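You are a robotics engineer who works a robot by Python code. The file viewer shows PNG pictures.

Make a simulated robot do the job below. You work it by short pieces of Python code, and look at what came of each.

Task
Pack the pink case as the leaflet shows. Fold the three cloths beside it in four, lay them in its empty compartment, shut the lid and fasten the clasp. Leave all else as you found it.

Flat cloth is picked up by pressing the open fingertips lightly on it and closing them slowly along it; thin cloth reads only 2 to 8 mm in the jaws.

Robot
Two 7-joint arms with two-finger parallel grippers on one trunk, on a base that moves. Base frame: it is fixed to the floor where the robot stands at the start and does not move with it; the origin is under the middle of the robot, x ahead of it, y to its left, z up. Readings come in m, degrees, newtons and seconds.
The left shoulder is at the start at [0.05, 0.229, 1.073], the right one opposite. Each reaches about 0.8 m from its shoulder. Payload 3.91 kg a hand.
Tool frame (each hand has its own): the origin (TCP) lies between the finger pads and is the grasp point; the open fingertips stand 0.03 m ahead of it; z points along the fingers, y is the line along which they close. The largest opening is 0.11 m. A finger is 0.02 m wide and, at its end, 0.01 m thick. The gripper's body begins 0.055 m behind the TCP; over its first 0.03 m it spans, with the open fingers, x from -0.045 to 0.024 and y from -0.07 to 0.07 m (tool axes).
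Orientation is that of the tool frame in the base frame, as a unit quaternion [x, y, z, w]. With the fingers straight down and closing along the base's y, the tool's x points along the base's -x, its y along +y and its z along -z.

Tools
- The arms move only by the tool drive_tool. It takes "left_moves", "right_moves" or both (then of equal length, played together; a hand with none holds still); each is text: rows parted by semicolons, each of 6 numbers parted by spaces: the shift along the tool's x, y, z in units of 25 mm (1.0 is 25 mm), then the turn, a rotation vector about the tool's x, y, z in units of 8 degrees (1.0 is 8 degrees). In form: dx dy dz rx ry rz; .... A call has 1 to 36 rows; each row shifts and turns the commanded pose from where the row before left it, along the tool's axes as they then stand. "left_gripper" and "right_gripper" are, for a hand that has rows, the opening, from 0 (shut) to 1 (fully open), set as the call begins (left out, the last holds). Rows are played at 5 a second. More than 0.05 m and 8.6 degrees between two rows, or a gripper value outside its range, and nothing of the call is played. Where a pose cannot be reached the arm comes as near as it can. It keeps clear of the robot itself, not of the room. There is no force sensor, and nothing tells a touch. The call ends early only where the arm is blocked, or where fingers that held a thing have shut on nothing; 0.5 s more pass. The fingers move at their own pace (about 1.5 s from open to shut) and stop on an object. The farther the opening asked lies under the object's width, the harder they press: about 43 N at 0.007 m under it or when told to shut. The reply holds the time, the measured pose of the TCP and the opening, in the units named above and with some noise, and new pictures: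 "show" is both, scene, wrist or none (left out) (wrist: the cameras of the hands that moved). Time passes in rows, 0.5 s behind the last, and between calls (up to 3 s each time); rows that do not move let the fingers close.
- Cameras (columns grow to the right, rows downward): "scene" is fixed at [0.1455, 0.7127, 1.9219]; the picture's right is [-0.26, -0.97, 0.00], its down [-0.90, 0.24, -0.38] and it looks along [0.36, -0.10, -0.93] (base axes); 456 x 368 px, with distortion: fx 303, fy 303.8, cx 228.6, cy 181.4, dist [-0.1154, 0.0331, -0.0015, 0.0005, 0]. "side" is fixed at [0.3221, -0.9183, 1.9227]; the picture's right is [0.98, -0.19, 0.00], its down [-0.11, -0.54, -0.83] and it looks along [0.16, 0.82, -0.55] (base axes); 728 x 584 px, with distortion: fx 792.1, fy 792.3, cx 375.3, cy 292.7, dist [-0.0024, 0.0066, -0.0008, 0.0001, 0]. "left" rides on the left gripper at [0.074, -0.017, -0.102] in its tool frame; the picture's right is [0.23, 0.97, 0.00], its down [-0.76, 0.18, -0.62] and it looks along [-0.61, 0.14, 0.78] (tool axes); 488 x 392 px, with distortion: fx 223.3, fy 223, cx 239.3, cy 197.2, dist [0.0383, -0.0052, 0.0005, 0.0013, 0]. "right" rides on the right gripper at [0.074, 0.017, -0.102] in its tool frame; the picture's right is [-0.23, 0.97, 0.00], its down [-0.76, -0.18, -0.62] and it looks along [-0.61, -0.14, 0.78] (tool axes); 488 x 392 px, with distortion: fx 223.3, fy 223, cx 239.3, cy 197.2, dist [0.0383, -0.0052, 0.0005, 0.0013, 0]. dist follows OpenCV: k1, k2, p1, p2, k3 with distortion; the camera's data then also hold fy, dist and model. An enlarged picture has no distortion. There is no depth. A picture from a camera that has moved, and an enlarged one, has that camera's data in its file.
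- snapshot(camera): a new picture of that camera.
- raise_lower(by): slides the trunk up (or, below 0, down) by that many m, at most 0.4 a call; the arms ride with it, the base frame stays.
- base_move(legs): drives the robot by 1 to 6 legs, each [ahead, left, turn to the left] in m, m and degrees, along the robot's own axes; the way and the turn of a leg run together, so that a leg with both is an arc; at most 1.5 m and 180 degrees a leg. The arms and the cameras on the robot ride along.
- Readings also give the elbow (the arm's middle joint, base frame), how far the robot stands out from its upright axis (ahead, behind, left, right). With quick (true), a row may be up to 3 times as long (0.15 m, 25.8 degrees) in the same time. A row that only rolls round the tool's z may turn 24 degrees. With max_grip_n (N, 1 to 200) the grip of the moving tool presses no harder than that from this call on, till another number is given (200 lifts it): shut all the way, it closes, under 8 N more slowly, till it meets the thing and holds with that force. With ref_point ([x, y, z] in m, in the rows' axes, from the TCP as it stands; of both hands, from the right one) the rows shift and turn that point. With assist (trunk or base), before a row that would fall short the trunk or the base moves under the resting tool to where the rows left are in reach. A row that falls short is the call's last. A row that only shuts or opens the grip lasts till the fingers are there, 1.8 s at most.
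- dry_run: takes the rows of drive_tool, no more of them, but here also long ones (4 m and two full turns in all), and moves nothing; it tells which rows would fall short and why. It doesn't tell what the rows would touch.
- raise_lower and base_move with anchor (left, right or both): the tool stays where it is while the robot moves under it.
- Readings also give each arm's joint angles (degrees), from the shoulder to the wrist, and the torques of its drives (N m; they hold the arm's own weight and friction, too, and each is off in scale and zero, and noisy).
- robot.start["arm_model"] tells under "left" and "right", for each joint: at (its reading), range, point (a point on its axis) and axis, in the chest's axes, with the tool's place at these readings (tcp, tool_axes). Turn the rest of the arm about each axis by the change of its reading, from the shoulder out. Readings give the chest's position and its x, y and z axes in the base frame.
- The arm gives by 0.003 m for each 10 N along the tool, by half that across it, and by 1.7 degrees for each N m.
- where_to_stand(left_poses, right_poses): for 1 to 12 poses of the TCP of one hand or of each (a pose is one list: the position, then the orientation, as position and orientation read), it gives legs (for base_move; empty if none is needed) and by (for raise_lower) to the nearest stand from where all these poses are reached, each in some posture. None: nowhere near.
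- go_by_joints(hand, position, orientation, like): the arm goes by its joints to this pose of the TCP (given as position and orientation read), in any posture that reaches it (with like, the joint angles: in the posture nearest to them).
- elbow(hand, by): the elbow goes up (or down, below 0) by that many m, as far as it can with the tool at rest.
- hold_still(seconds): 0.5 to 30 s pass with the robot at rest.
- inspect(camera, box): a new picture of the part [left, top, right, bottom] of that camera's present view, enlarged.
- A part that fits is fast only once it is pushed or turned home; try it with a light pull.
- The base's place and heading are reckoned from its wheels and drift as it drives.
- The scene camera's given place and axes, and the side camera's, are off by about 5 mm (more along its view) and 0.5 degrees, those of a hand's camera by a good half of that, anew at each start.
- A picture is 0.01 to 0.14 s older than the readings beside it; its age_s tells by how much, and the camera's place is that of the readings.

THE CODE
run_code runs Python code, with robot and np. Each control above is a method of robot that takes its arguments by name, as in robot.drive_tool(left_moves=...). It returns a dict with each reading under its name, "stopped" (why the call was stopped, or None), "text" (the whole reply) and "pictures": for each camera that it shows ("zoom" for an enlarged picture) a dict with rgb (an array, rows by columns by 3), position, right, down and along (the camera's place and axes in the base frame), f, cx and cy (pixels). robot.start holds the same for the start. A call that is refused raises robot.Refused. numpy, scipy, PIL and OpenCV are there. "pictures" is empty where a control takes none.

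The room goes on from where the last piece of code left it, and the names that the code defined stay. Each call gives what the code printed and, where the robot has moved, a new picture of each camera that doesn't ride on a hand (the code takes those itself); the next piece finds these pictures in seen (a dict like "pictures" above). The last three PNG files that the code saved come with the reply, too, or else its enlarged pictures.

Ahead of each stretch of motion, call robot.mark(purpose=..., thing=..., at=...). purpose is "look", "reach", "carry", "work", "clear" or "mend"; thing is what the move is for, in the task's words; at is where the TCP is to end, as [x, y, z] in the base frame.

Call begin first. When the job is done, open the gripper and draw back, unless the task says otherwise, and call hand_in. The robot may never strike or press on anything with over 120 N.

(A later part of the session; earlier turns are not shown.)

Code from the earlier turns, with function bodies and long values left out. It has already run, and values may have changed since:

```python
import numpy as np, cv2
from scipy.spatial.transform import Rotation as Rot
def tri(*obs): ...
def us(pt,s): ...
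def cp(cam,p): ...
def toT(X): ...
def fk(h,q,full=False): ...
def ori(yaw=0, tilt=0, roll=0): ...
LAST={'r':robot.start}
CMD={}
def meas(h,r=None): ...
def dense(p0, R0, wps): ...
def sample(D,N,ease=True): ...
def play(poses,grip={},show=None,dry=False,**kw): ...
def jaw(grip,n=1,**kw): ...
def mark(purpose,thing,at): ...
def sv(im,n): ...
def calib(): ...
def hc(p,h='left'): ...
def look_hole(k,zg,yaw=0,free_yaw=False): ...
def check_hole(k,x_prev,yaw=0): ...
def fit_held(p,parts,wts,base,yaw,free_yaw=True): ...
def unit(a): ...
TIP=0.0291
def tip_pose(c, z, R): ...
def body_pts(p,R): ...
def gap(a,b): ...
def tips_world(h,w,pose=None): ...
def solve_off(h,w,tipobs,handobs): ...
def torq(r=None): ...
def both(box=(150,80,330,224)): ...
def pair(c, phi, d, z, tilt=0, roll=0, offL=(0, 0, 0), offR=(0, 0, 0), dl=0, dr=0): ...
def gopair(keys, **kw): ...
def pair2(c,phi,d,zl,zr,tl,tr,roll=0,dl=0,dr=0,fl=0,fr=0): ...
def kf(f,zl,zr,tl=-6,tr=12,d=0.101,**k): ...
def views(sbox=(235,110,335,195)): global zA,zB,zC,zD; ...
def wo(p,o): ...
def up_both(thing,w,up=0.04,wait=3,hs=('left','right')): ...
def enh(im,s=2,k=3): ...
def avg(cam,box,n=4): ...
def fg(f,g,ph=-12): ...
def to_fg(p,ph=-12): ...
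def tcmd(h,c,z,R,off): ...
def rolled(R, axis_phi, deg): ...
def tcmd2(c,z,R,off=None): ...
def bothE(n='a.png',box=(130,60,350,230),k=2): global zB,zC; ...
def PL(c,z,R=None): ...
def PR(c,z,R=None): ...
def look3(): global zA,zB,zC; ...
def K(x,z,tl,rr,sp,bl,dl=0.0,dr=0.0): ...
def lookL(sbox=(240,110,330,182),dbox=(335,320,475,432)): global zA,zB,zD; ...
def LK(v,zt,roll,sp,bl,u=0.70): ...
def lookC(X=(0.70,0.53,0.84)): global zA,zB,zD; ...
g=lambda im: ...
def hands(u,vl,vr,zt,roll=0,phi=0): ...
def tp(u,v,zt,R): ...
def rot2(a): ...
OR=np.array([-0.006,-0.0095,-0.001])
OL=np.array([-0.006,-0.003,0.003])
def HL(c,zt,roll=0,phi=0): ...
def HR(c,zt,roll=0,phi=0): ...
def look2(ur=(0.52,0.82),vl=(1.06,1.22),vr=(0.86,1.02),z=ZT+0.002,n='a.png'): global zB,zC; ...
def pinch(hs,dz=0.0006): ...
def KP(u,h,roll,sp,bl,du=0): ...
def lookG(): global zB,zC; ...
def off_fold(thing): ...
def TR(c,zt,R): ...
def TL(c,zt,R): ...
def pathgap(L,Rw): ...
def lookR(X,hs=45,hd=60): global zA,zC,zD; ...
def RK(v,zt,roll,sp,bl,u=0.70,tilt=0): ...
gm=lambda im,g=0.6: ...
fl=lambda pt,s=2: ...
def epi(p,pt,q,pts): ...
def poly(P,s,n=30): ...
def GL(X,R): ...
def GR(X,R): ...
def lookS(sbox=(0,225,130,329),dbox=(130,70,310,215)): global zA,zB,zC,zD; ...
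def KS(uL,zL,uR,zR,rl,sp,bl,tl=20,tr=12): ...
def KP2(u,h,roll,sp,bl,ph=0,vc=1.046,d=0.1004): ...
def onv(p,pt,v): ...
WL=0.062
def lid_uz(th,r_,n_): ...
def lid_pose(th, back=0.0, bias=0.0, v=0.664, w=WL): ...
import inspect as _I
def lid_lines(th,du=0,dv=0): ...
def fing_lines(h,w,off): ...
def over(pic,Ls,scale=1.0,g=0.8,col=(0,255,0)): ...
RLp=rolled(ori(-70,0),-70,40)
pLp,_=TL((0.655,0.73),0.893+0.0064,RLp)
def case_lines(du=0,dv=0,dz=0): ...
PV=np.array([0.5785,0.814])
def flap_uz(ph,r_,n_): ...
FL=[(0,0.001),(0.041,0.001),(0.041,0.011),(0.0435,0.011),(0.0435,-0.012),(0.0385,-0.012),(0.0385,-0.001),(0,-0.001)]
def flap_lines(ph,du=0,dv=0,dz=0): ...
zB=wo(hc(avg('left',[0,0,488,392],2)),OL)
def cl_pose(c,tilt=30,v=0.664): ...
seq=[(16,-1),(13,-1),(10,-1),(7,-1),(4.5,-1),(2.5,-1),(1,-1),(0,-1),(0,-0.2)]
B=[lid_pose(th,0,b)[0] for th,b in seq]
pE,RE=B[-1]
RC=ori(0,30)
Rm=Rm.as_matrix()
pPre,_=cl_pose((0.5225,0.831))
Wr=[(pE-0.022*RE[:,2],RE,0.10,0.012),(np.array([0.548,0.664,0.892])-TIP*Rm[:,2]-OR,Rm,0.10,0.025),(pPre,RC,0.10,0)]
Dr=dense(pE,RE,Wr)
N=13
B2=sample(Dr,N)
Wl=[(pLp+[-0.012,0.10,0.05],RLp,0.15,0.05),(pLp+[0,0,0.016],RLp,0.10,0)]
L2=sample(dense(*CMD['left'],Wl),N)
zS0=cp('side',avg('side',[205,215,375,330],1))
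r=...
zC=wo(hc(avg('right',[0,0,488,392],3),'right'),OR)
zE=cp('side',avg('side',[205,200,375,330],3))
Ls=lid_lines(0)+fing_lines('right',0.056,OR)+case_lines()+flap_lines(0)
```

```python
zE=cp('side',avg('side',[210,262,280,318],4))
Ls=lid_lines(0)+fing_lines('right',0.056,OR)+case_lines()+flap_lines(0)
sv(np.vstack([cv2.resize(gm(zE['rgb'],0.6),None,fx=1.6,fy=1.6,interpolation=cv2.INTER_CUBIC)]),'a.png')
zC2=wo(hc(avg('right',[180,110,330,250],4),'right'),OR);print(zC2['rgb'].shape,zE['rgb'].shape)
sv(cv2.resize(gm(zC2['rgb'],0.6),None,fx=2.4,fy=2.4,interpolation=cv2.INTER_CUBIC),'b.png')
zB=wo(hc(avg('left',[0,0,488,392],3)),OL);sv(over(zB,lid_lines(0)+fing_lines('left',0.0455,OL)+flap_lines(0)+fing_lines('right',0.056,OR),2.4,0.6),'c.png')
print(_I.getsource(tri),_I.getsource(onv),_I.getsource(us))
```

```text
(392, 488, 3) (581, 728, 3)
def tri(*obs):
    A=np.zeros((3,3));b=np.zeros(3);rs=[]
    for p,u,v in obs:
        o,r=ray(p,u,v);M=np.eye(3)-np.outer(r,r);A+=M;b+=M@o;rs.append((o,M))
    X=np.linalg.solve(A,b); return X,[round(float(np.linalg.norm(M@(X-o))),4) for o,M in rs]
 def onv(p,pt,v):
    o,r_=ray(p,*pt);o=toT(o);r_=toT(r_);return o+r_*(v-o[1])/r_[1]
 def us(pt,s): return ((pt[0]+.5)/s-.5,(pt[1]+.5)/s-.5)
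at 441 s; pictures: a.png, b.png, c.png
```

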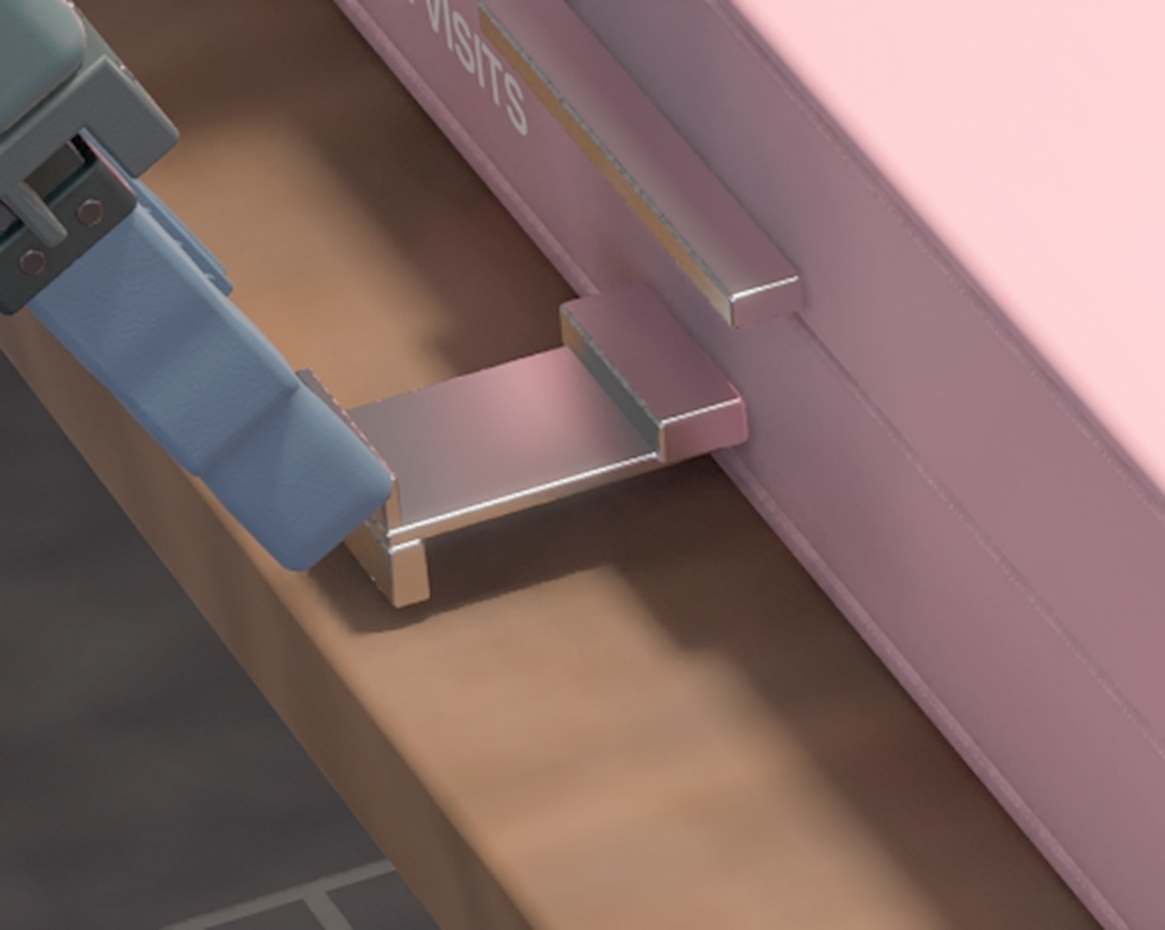

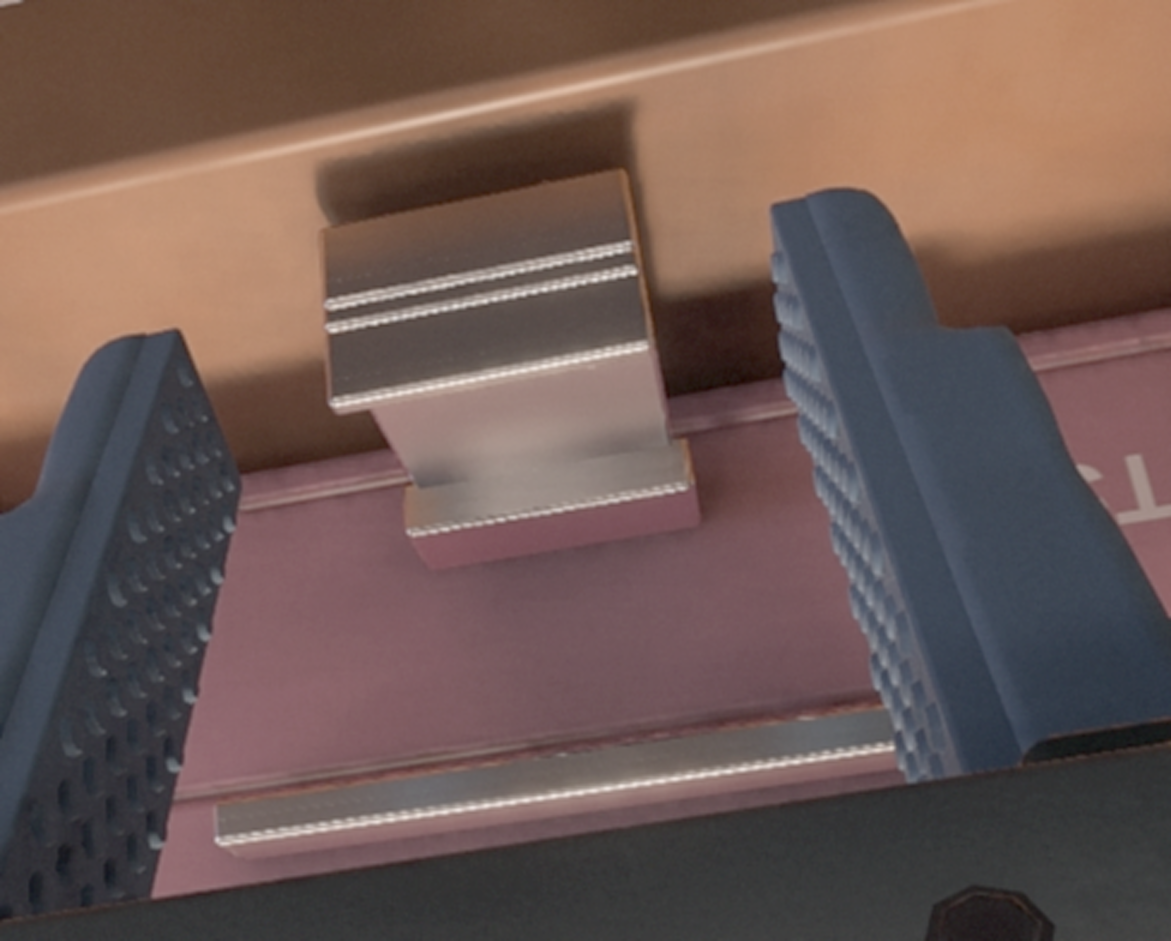

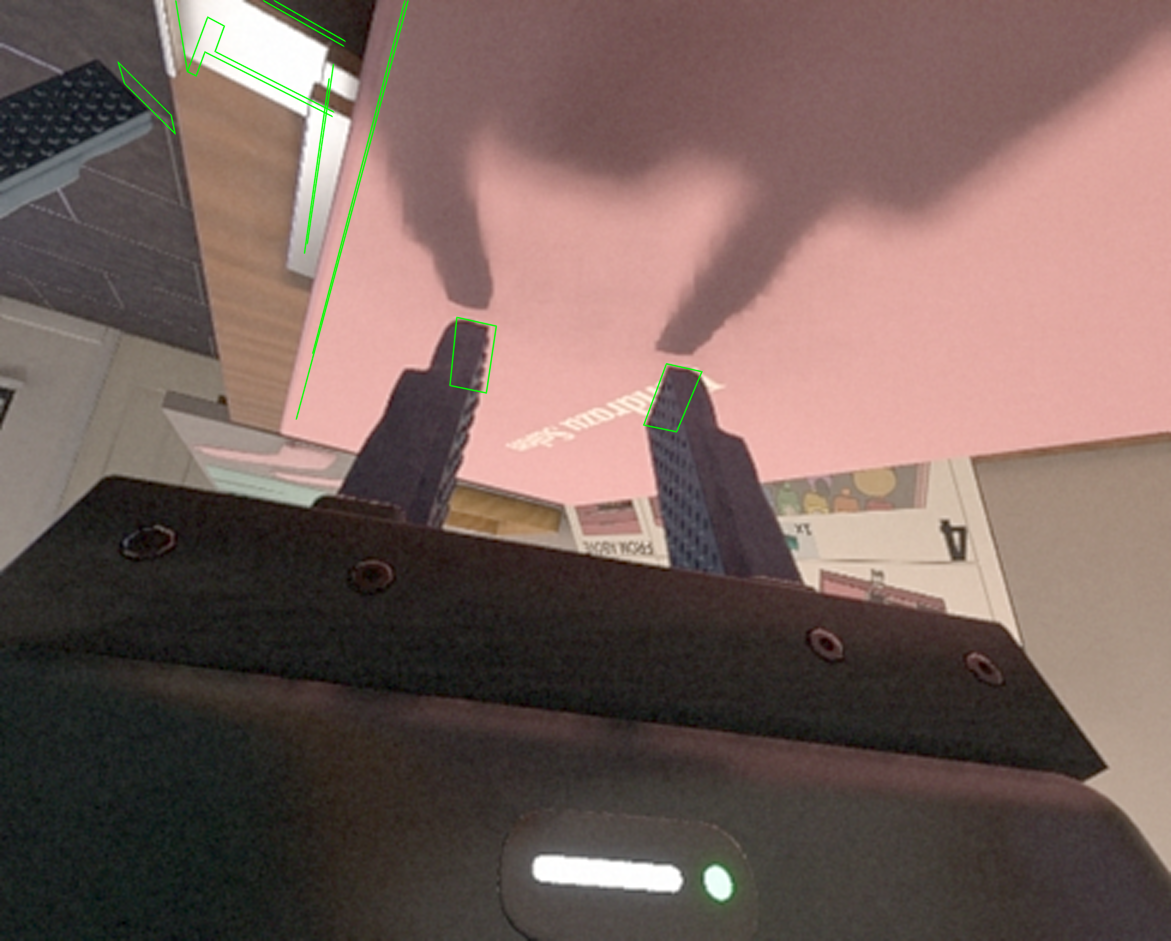

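```python
pts={'tab bot':((393,607),(322,232)),'plate top':((390,534),(326,329)),'hook top':((390,474),(332,405)),'block top':((662,424),(406,532)),'block top wall':((741,397),(433,569)),'bar top':((732,297),(217,843)),'bar bot':((733,328),(215,805)),'bar top wall':((798,276),(243,859)),'hook top far':((299,371),(649,345)),'block top far':((560,306),(695,485))}
for k,(a,b) in pts.items():
    X,e=tri((zE,*us(a,1.6)),(zC2,*us(b,2.4)));print(k,toT(X).round(4),e)
p,R=meas('right');print('tip centre',(p+OR+TIP*R[:,2]).round(4))
for a,b,nm in(((300,572),None,'back corner outer'),((392,487),None,'front corner outer')):
    print(nm,onv(zE,us(a,1.6),0.664-0.028-0.005).round(4))
print([np.round(p+OR+TIP*R[:,2]+s*0.01*R[:,0],4) for s in(1,-1)])
# lid top corner (front right) from the side picture
zF=cp('side',avg('side',[205,200,375,330],2));print(onv(zF,us((533,662),1.6),0.462),onv(zF,us((545,785),1.6),0.462),onv(zF,us((551,897),1.6),0.462))
print(LAST['r']['left_joint torques'],LAST['r']['right_joint torques'])
```

```text
tab bot [0.5347 0.6448 0.8039] [0.0012, 0.0012]
plate top [0.5353 0.6444 0.8169] [0.0009, 0.0009]
hook top [0.5361 0.6445 0.8268] [0.0003, 0.0003]
block top [0.579  0.6421 0.8233] [0.0005, 0.0005]
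block top wall [0.5923 0.6427 0.8236] [0.0006, 0.0006]
bar top [0.5813 0.6123 0.8619] [0.0004, 0.0004]
bar bot [0.581  0.6123 0.8567] [0.0005, 0.0005]
bar top wall [0.5919 0.6122 0.8621] [0.0002, 0.0002]
hook top far [0.5354 0.6794 0.8268] [0.001, 0.001]
block top far [0.5786 0.6816 0.8237] [0.0012, 0.0012]
tip centre [0.5235 0.6637 0.8312]
back corner outer [0.5159 0.631  0.8233]
front corner outer [0.5317 0.631  0.8333]
[array([0.5148, 0.6638, 0.8262]), array([0.5322, 0.6637, 0.8362])]
[0.5933 0.462  0.9026] [0.5942 0.462  0.8514] [0.5932 0.462  0.804 ]
[11.16, -3.57, 6.07, 3.38, -0.24, 0.5, -0.05] [3.92, 7.55, 3.92, 4.96, -0.24, -0.09, -0.12]
at 441 s; pictures: 1131_zoom.png, 1132_zoom.png
```

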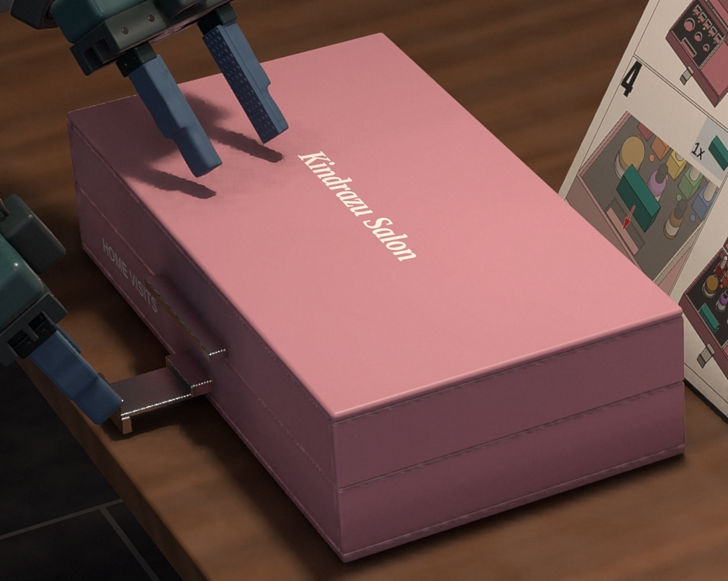

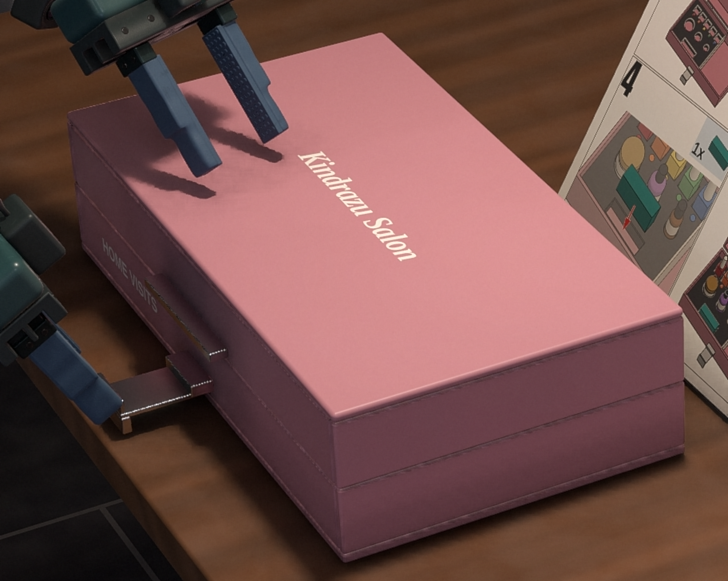

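```python
PV=np.array([0.581,0.819]);VC=0.6622
FL=[(0.002,-0.002),(0.0435,-0.002),(0.0435,0.008),(0.046,0.008),(0.046,-0.015),(0.041,-0.015),(0.041,-0.0045),(0.002,-0.0045)]
def flap_lines(ph,du=0,dv=0,dz=0):
    o=np.array([du,dv,dz]);L=[]
    for v in(0.6445,0.6795):
        L.append(np.array([[flap_uz(ph,*q)[0],v,flap_uz(ph,*q)[1]] for q in FL])+o)
    for q in((0.046,0.008),(0.046,-0.015)):
        X=flap_uz(ph,*q);L.append(np.array([[X[0],v,X[1]] for v in(0.6445,0.6795)])+o)
    return L
def sw_pose(ph): return cl_pose(flap_uz(ph,0.043,-0.0015)-[0.0025,0.0085],30,VC)
pG,RG=sw_pose(0);pG=pG-[0.0008,0,0]
tq0={h:np.array(LAST['r'][h+'_joint torques']) for h in('left','right')}
pL1=CMD['left'][0]+[0,0,-0.0165]
N=5
Rr=sample(dense(*CMD['right'],[(pG,RG,0.05,0)]),N);Ll=sample(dense(*CMD['left'],[(pL1,RLp,0.05,0)]),N)
d=play({'right':Rr+[sw_pose(a) for a in range(8,81,8)],'left':Ll+[Ll[-1]]*10},dry=True)
print(gap(Ll[-1],sw_pose(85)))
assert 'every row' in d['text']
mark('reach','clasp of the pink case',pG)
r=play({'right':Rr,'left':Ll})
def lookK(ph,w=None):
    global zE,zC2
    w=w or LAST['r']['right_grip_width']
    zE=cp('side',avg('side',[212,255,282,311],3));zC2=wo(hc(avg('right',[170,100,330,250],3),'right'),OR)
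    Ls=flap_lines(ph) if ph is not None else []
    sv(over(zE,Ls,1.6,0.6),'a.png');sv(over(zC2,Ls,2.2,0.6),'b.png')
lookK(0)
for h in tq0: print(h,np.round(np.array(r[h+'_joint torques'])-tq0[h],2))
```

```text
15 every row is in reach
0.015460597286545702
right p [0.5273 0.671  0.8359] err mm [ 1.1 -0.7  0.7] deg [-0.3 -0.1 -0. ] w 0.0561 q [ 24.  73. -83. 123.   2. -51.  87.] elb [0.32 0.45 1.17]
left p [0.6553 0.7505 0.9281] err mm [ 1.  -0.1 10.4] deg [-0.8 -0.2  0. ] w 0.0455 q [ 66.  -6. -99.  71.  58. -37.  17.] elb [0.55 1.15 1.15]
t 442.9 stopped None chest z 1.2723
left [-4.91  0.59 -5.37 -2.48  0.52 -1.19 -0.05]
right [ 0.51  0.24  0.37 -0.16  0.04  0.19  0.  ]
at 443 s; pictures: scene, side, a.png, b.png
```

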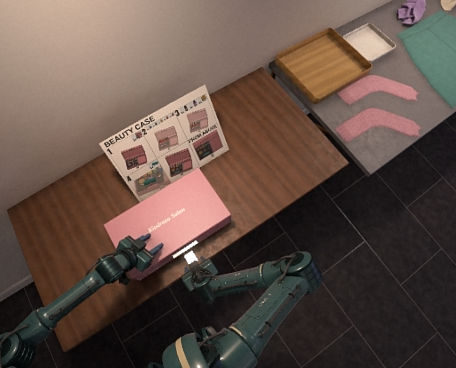

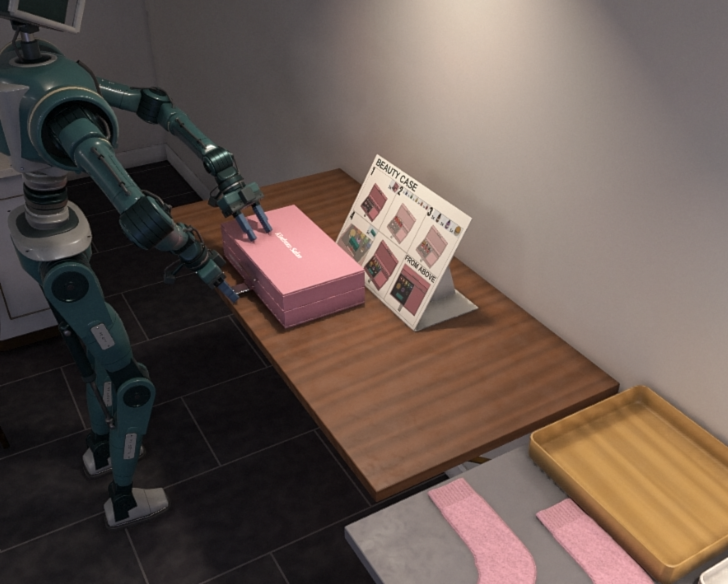

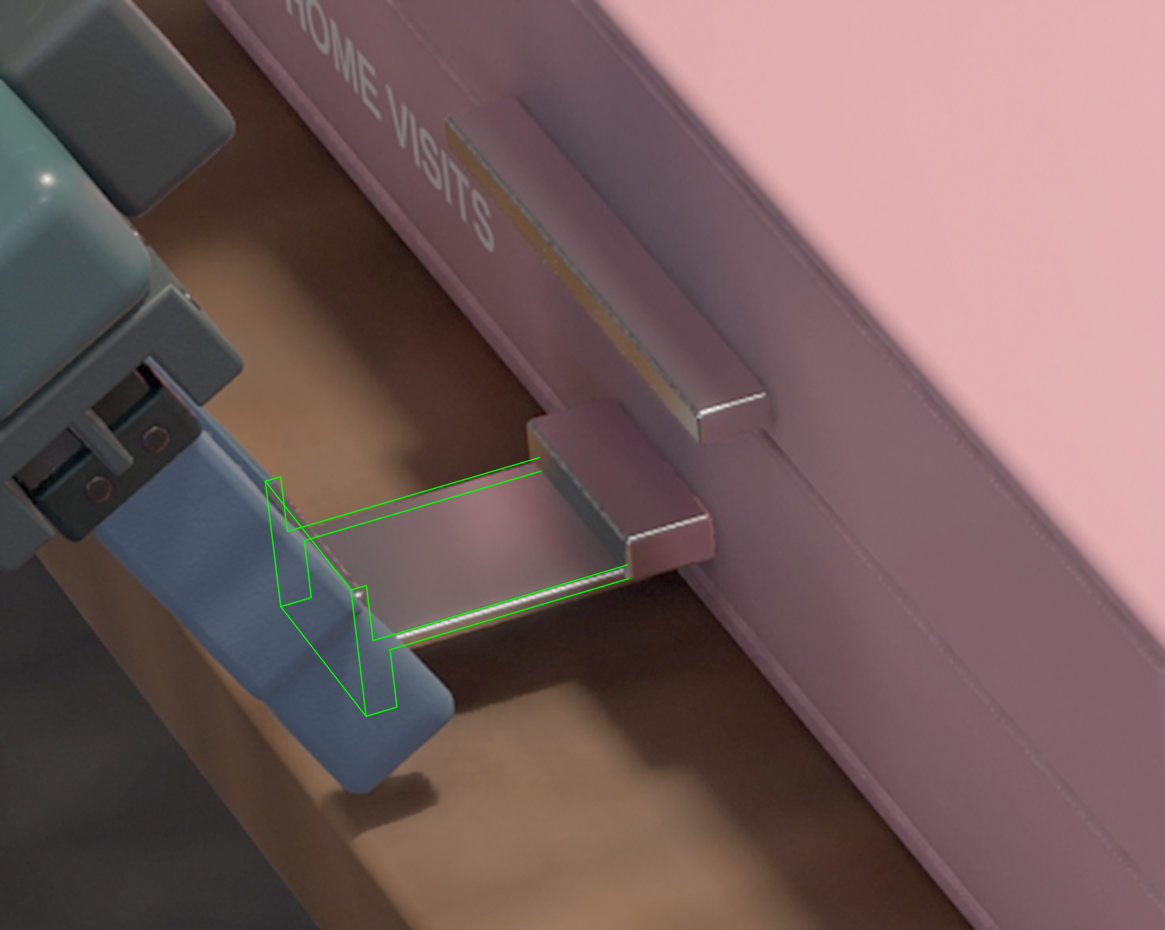

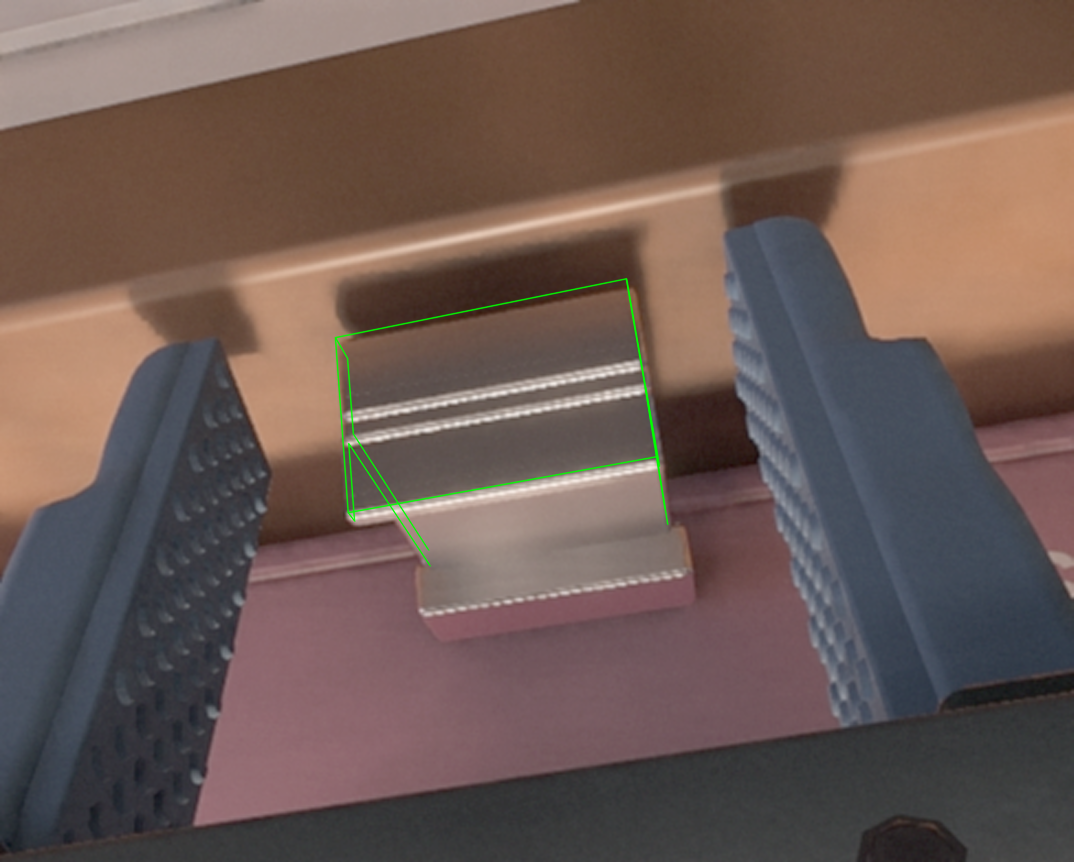

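```python
mark('work','clasp of the pink case',sw_pose(81)[0])
r=jaw({'right':0.0},1,max_grip_n=12)
w=r['right_grip_width'];print('w',w)
if 0.028<w<0.039:
    off=np.array([-0.0008,0,0])
    P=[(sw_pose(a)[0]+off,RG) for a in(4,12,23,35,47,58,67,74,79,81)]
    d=play({'right':P},dry=True)
    assert 'every row' in d['text']
    r=play({'right':P})
lookK(81)
for h in tq0: print(h,np.round(np.array(r[h+'_joint torques'])-tq0[h],2))
```

```text
right p [0.5265 0.6713 0.8359] err mm [ 0.4 -0.4  0.7] deg [-0.2 -0.2  0. ] w 0.0361 q [ 24.  73. -83. 123.   1. -51.  87.] elb [0.32 0.45 1.17]
t 445.0 stopped None chest z 1.2723
w 0.0361
10 every row is in reach
right p [0.5605 0.6712 0.88  ] err mm [-0.4 -0.5  1.1] deg [ 0.1  0.  -0.1] w 0.0361 q [ 31.  75. -79. 127.  14. -53.  79.] elb [0.33 0.45 1.19]
t 447.2 stopped None chest z 1.2724
left [-4.73  0.36 -5.37 -2.48  0.53 -1.09 -0.1 ]
right [ 2.09 -0.82  1.68 -2.02 -0.48  0.18 -0.16]
at 447 s; pictures: scene, side, a.png, b.png
```

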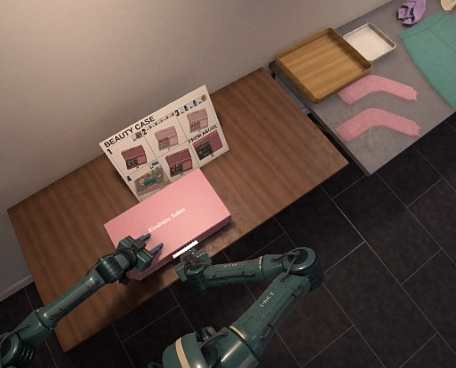

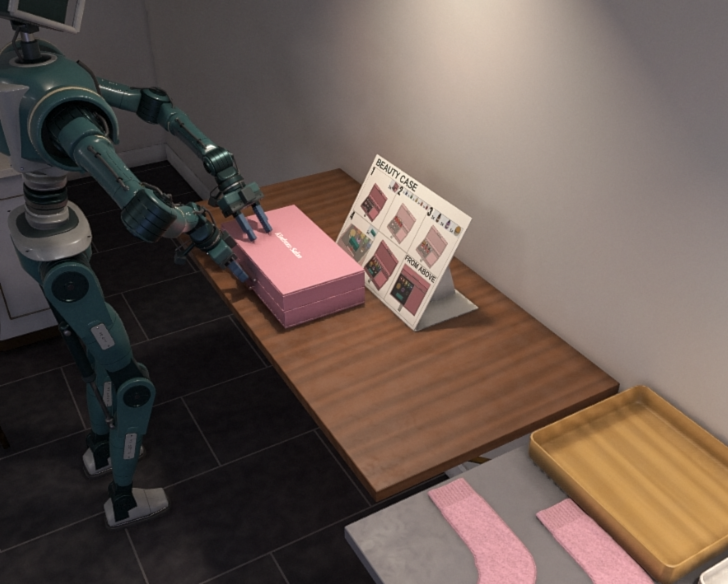

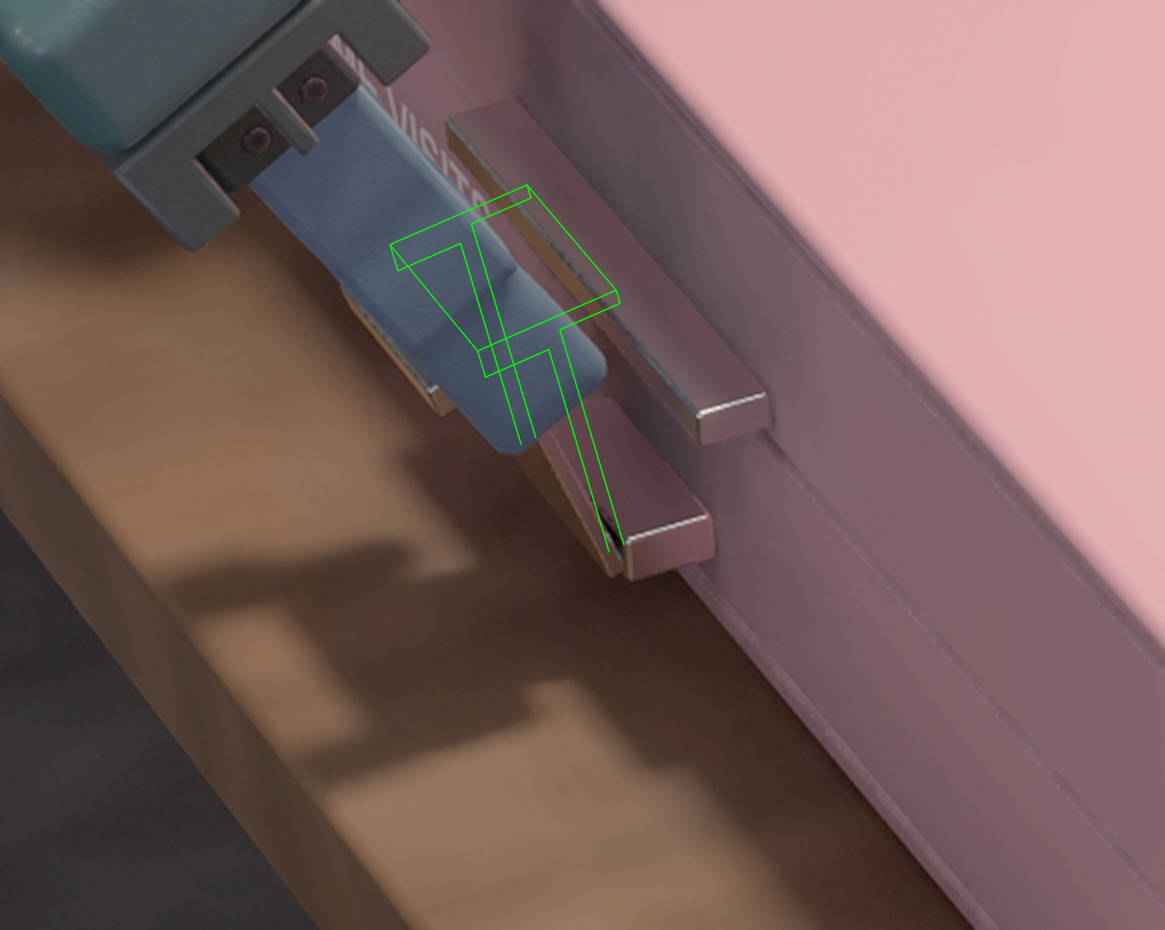

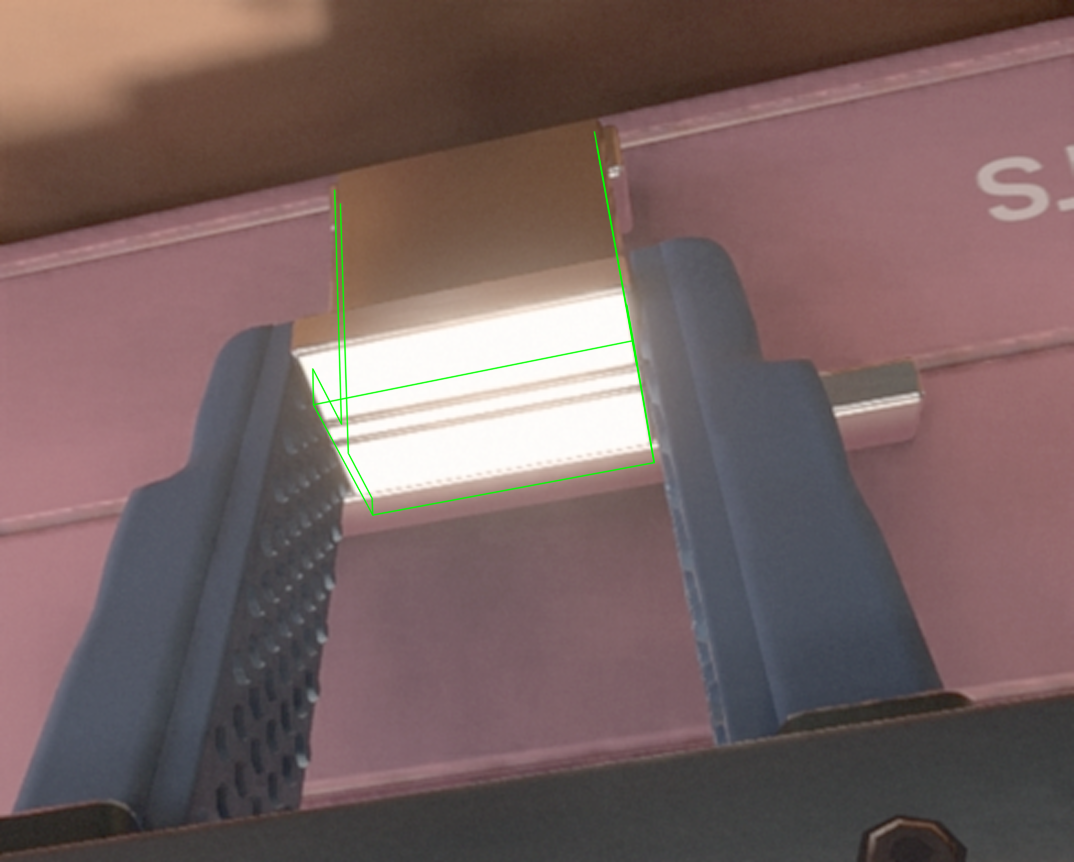

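```python
for k,(a,b) in {'tab top outer':((432,392),(297,353)),'tab bot outer':((441,414),(293,323)),'plate base':((612,576),(333,186))}.items():
    X,e=tri((zE,*us(a,1.6)),(zC2,*us(b,2.2)));print(k,toT(X).round(4),e,onv(zE,us(a,1.6),0.6445).round(4))
for ph in(62,66,70,74): print(ph,flap_uz(ph,0.046,-0.015).round(4),flap_uz(ph,0.041,-0.015).round(4),flap_uz(ph,0.046,0.008).round(4))
p,R=meas('right');print([np.round(p+OR+TIP*R[:,2]+s*0.01*R[:,0],4) for s in(1,-1)])
from scipy.optimize import least_squares
def wrench(h,dq):
    q=np.array(LAST['r'][h+'_joint angles']);x,Rt,P,A=fk(h,q,True)[:4]
    J=np.array([np.cross(A[i],x-P[i]) for i in range(7)])
    return np.linalg.lstsq(J,dq,rcond=None)[0]
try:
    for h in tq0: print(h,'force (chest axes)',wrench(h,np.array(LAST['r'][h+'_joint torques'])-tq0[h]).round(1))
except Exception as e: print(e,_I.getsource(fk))
```

```text
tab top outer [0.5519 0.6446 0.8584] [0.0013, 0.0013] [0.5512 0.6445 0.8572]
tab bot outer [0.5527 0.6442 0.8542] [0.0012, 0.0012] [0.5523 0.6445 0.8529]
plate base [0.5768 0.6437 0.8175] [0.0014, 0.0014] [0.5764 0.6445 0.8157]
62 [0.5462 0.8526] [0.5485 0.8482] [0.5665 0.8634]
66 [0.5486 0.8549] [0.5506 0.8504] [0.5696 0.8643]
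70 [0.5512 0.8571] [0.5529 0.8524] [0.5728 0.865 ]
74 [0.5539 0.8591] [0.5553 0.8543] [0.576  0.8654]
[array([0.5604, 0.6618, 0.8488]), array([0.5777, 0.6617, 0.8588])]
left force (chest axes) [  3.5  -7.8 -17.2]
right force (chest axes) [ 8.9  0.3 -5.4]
at 447 s; pictures: none, as the robot has not moved
```

```python
def pu_pose(ph,ex=0.0):
    B_=flap_uz(ph,0.041,-0.015);F=B_+0.007*np.array([0.5,-0.866])+ex*np.array([0.94,0.34])
    return cl_pose(F-[0.00866,0.005],30,VC)
pB,_=pu_pose(70,-0.007);print(pB,CMD['right'][0])
pL2=pL1+[0,0,-0.004]
mark('reach','clasp of the pink case',pB)
r=jaw({'right':0.044},1,max_grip_n=200)
z1=cp('side',avg('side',[212,255,282,311],1));sv(over(z1,flap_lines(70),1.2,0.6),'c.png')
N=4
Rr=sample(dense(*CMD['right'],[(pB,RG,0.05,0)]),N);Ll=sample(dense(*CMD['left'],[(pL2,RLp,0.05,0)]),N)
r=play({'right':Rr,'left':Ll})
lookK(70)
print('left force',wrench('left',np.array(r['left_joint torques'])-tq0['left']).round(1))
```

```text
[0.5326 0.6717 0.8652] [0.5609 0.6717 0.8789]
right p [0.5618 0.6707 0.8792] err mm [ 0.9 -1.   0.3] deg [ 0.1 -0.1 -0.1] w 0.0439 q [ 31.  75. -79. 126.  14. -53.  79.] elb [0.33 0.45 1.19]
t 448.0 stopped None chest z 1.2723
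right p [0.533  0.671  0.8649] err mm [ 0.4 -0.7 -0.3] deg [-0.  -0.1 -0.1] w 0.0439 q [ 26.  76. -80. 128.   7. -52.  84.] elb [0.32 0.45 1.19]
left p [0.6553 0.7506 0.928 ] err mm [ 1.   0.  14.3] deg [-1.  -0.2  0.1] w 0.0455 q [ 66.  -6. -99.  70.  58. -37.  17.] elb [0.55 1.15 1.14]
t 449.3 stopped None chest z 1.2725
left force [  2.5  -6.4 -22.7]
at 449 s; pictures: scene, side, c.png, a.png, b.png
```

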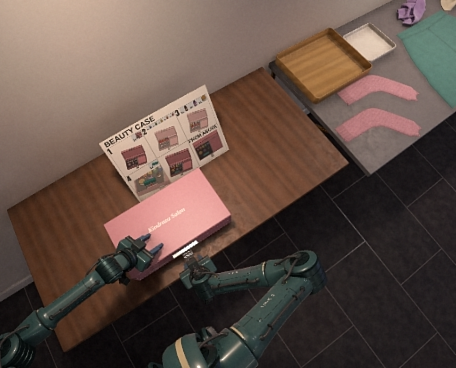

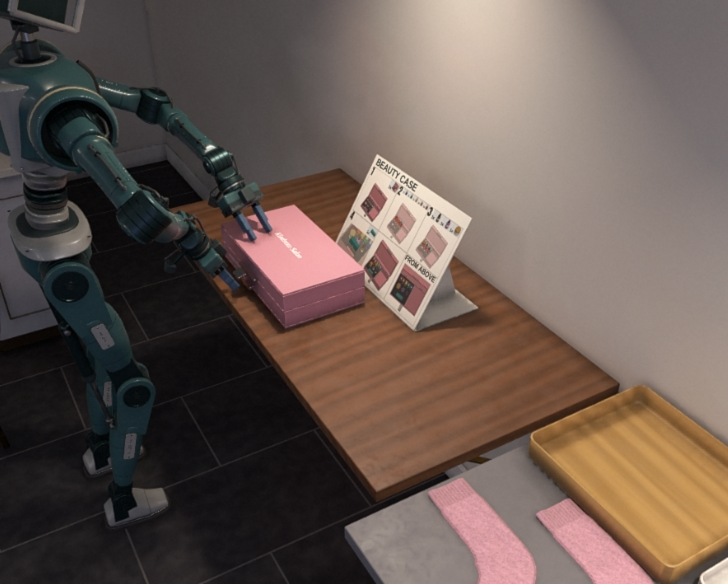

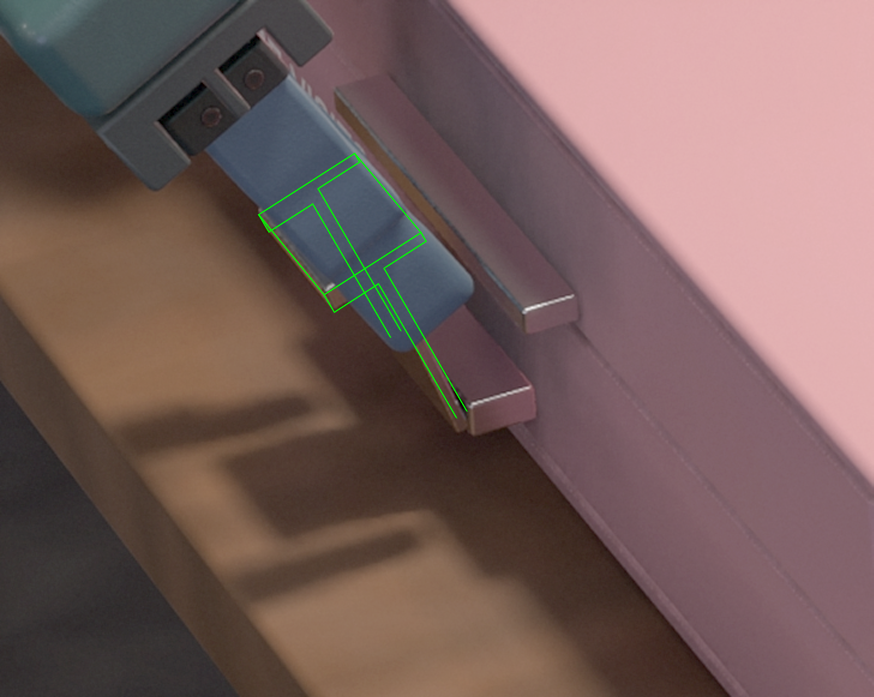

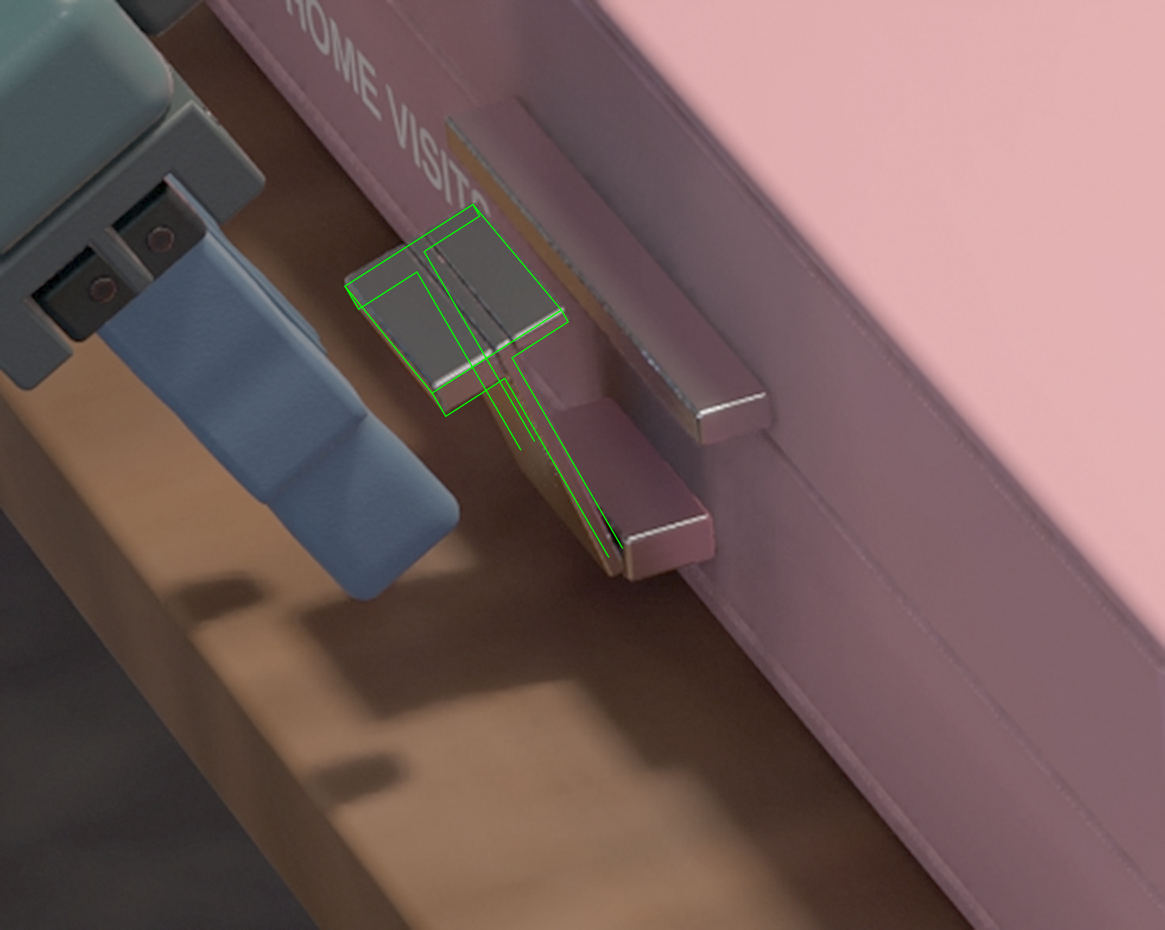

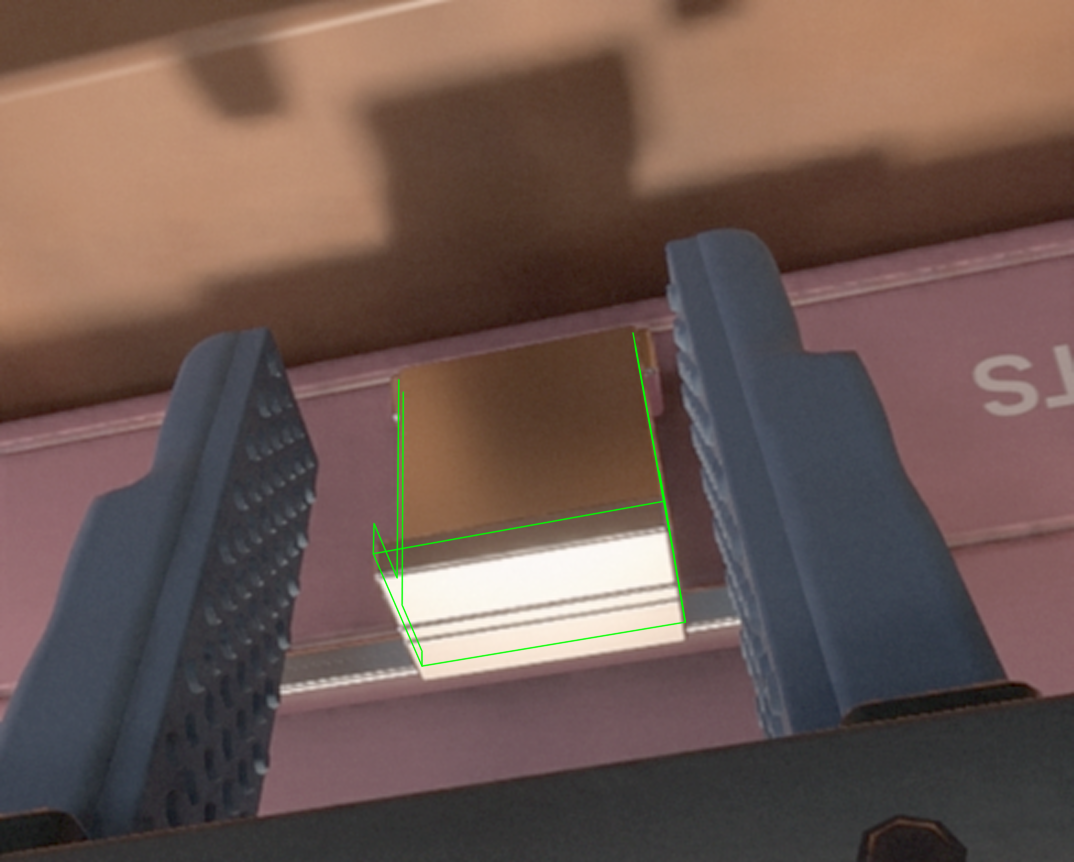

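```python
mark('work','clasp of the pink case',pu_pose(90,0.003)[0])
r=jaw({'right':0.002},1)
tq1=np.array(r['right_joint torques'])
P=[pu_pose(70,-0.003),pu_pose(73),pu_pose(78),pu_pose(83),pu_pose(87),pu_pose(90),pu_pose(90,0.002),pu_pose(90,0.003)]
d=play({'right':P},dry=True);assert 'every row' in d['text']
r=play({'right':P})
lookK(90)
print('right force',wrench('right',np.array(r['right_joint torques'])-tq1).round(1),'left force',wrench('left',np.array(r['left_joint torques'])-tq0['left']).round(1))
```

```text
right p [0.5334 0.6712 0.8653] err mm [ 0.8 -0.5  0.1] deg [-0.2 -0.3 -0.1] w 0.0 q [ 26.  76. -80. 128.   6. -53.  84.] elb [0.32 0.45 1.19]
t 450.3 stopped None chest z 1.2725
8 every row is in reach
right p [0.5493 0.6713 0.8734] err mm [-5.9 -0.4 -2.8] deg [-0.   0.6 -0.1] w 0.0 q [ 29.  75. -79. 127.  13. -53.  80.] elb [0.32 0.45 1.19]
t 452.1 stopped None chest z 1.2724
right force [13.7  0.3  3.6] left force [  3.1  -9.1 -23.4]
at 452 s; pictures: scene, side, a.png, b.png
```

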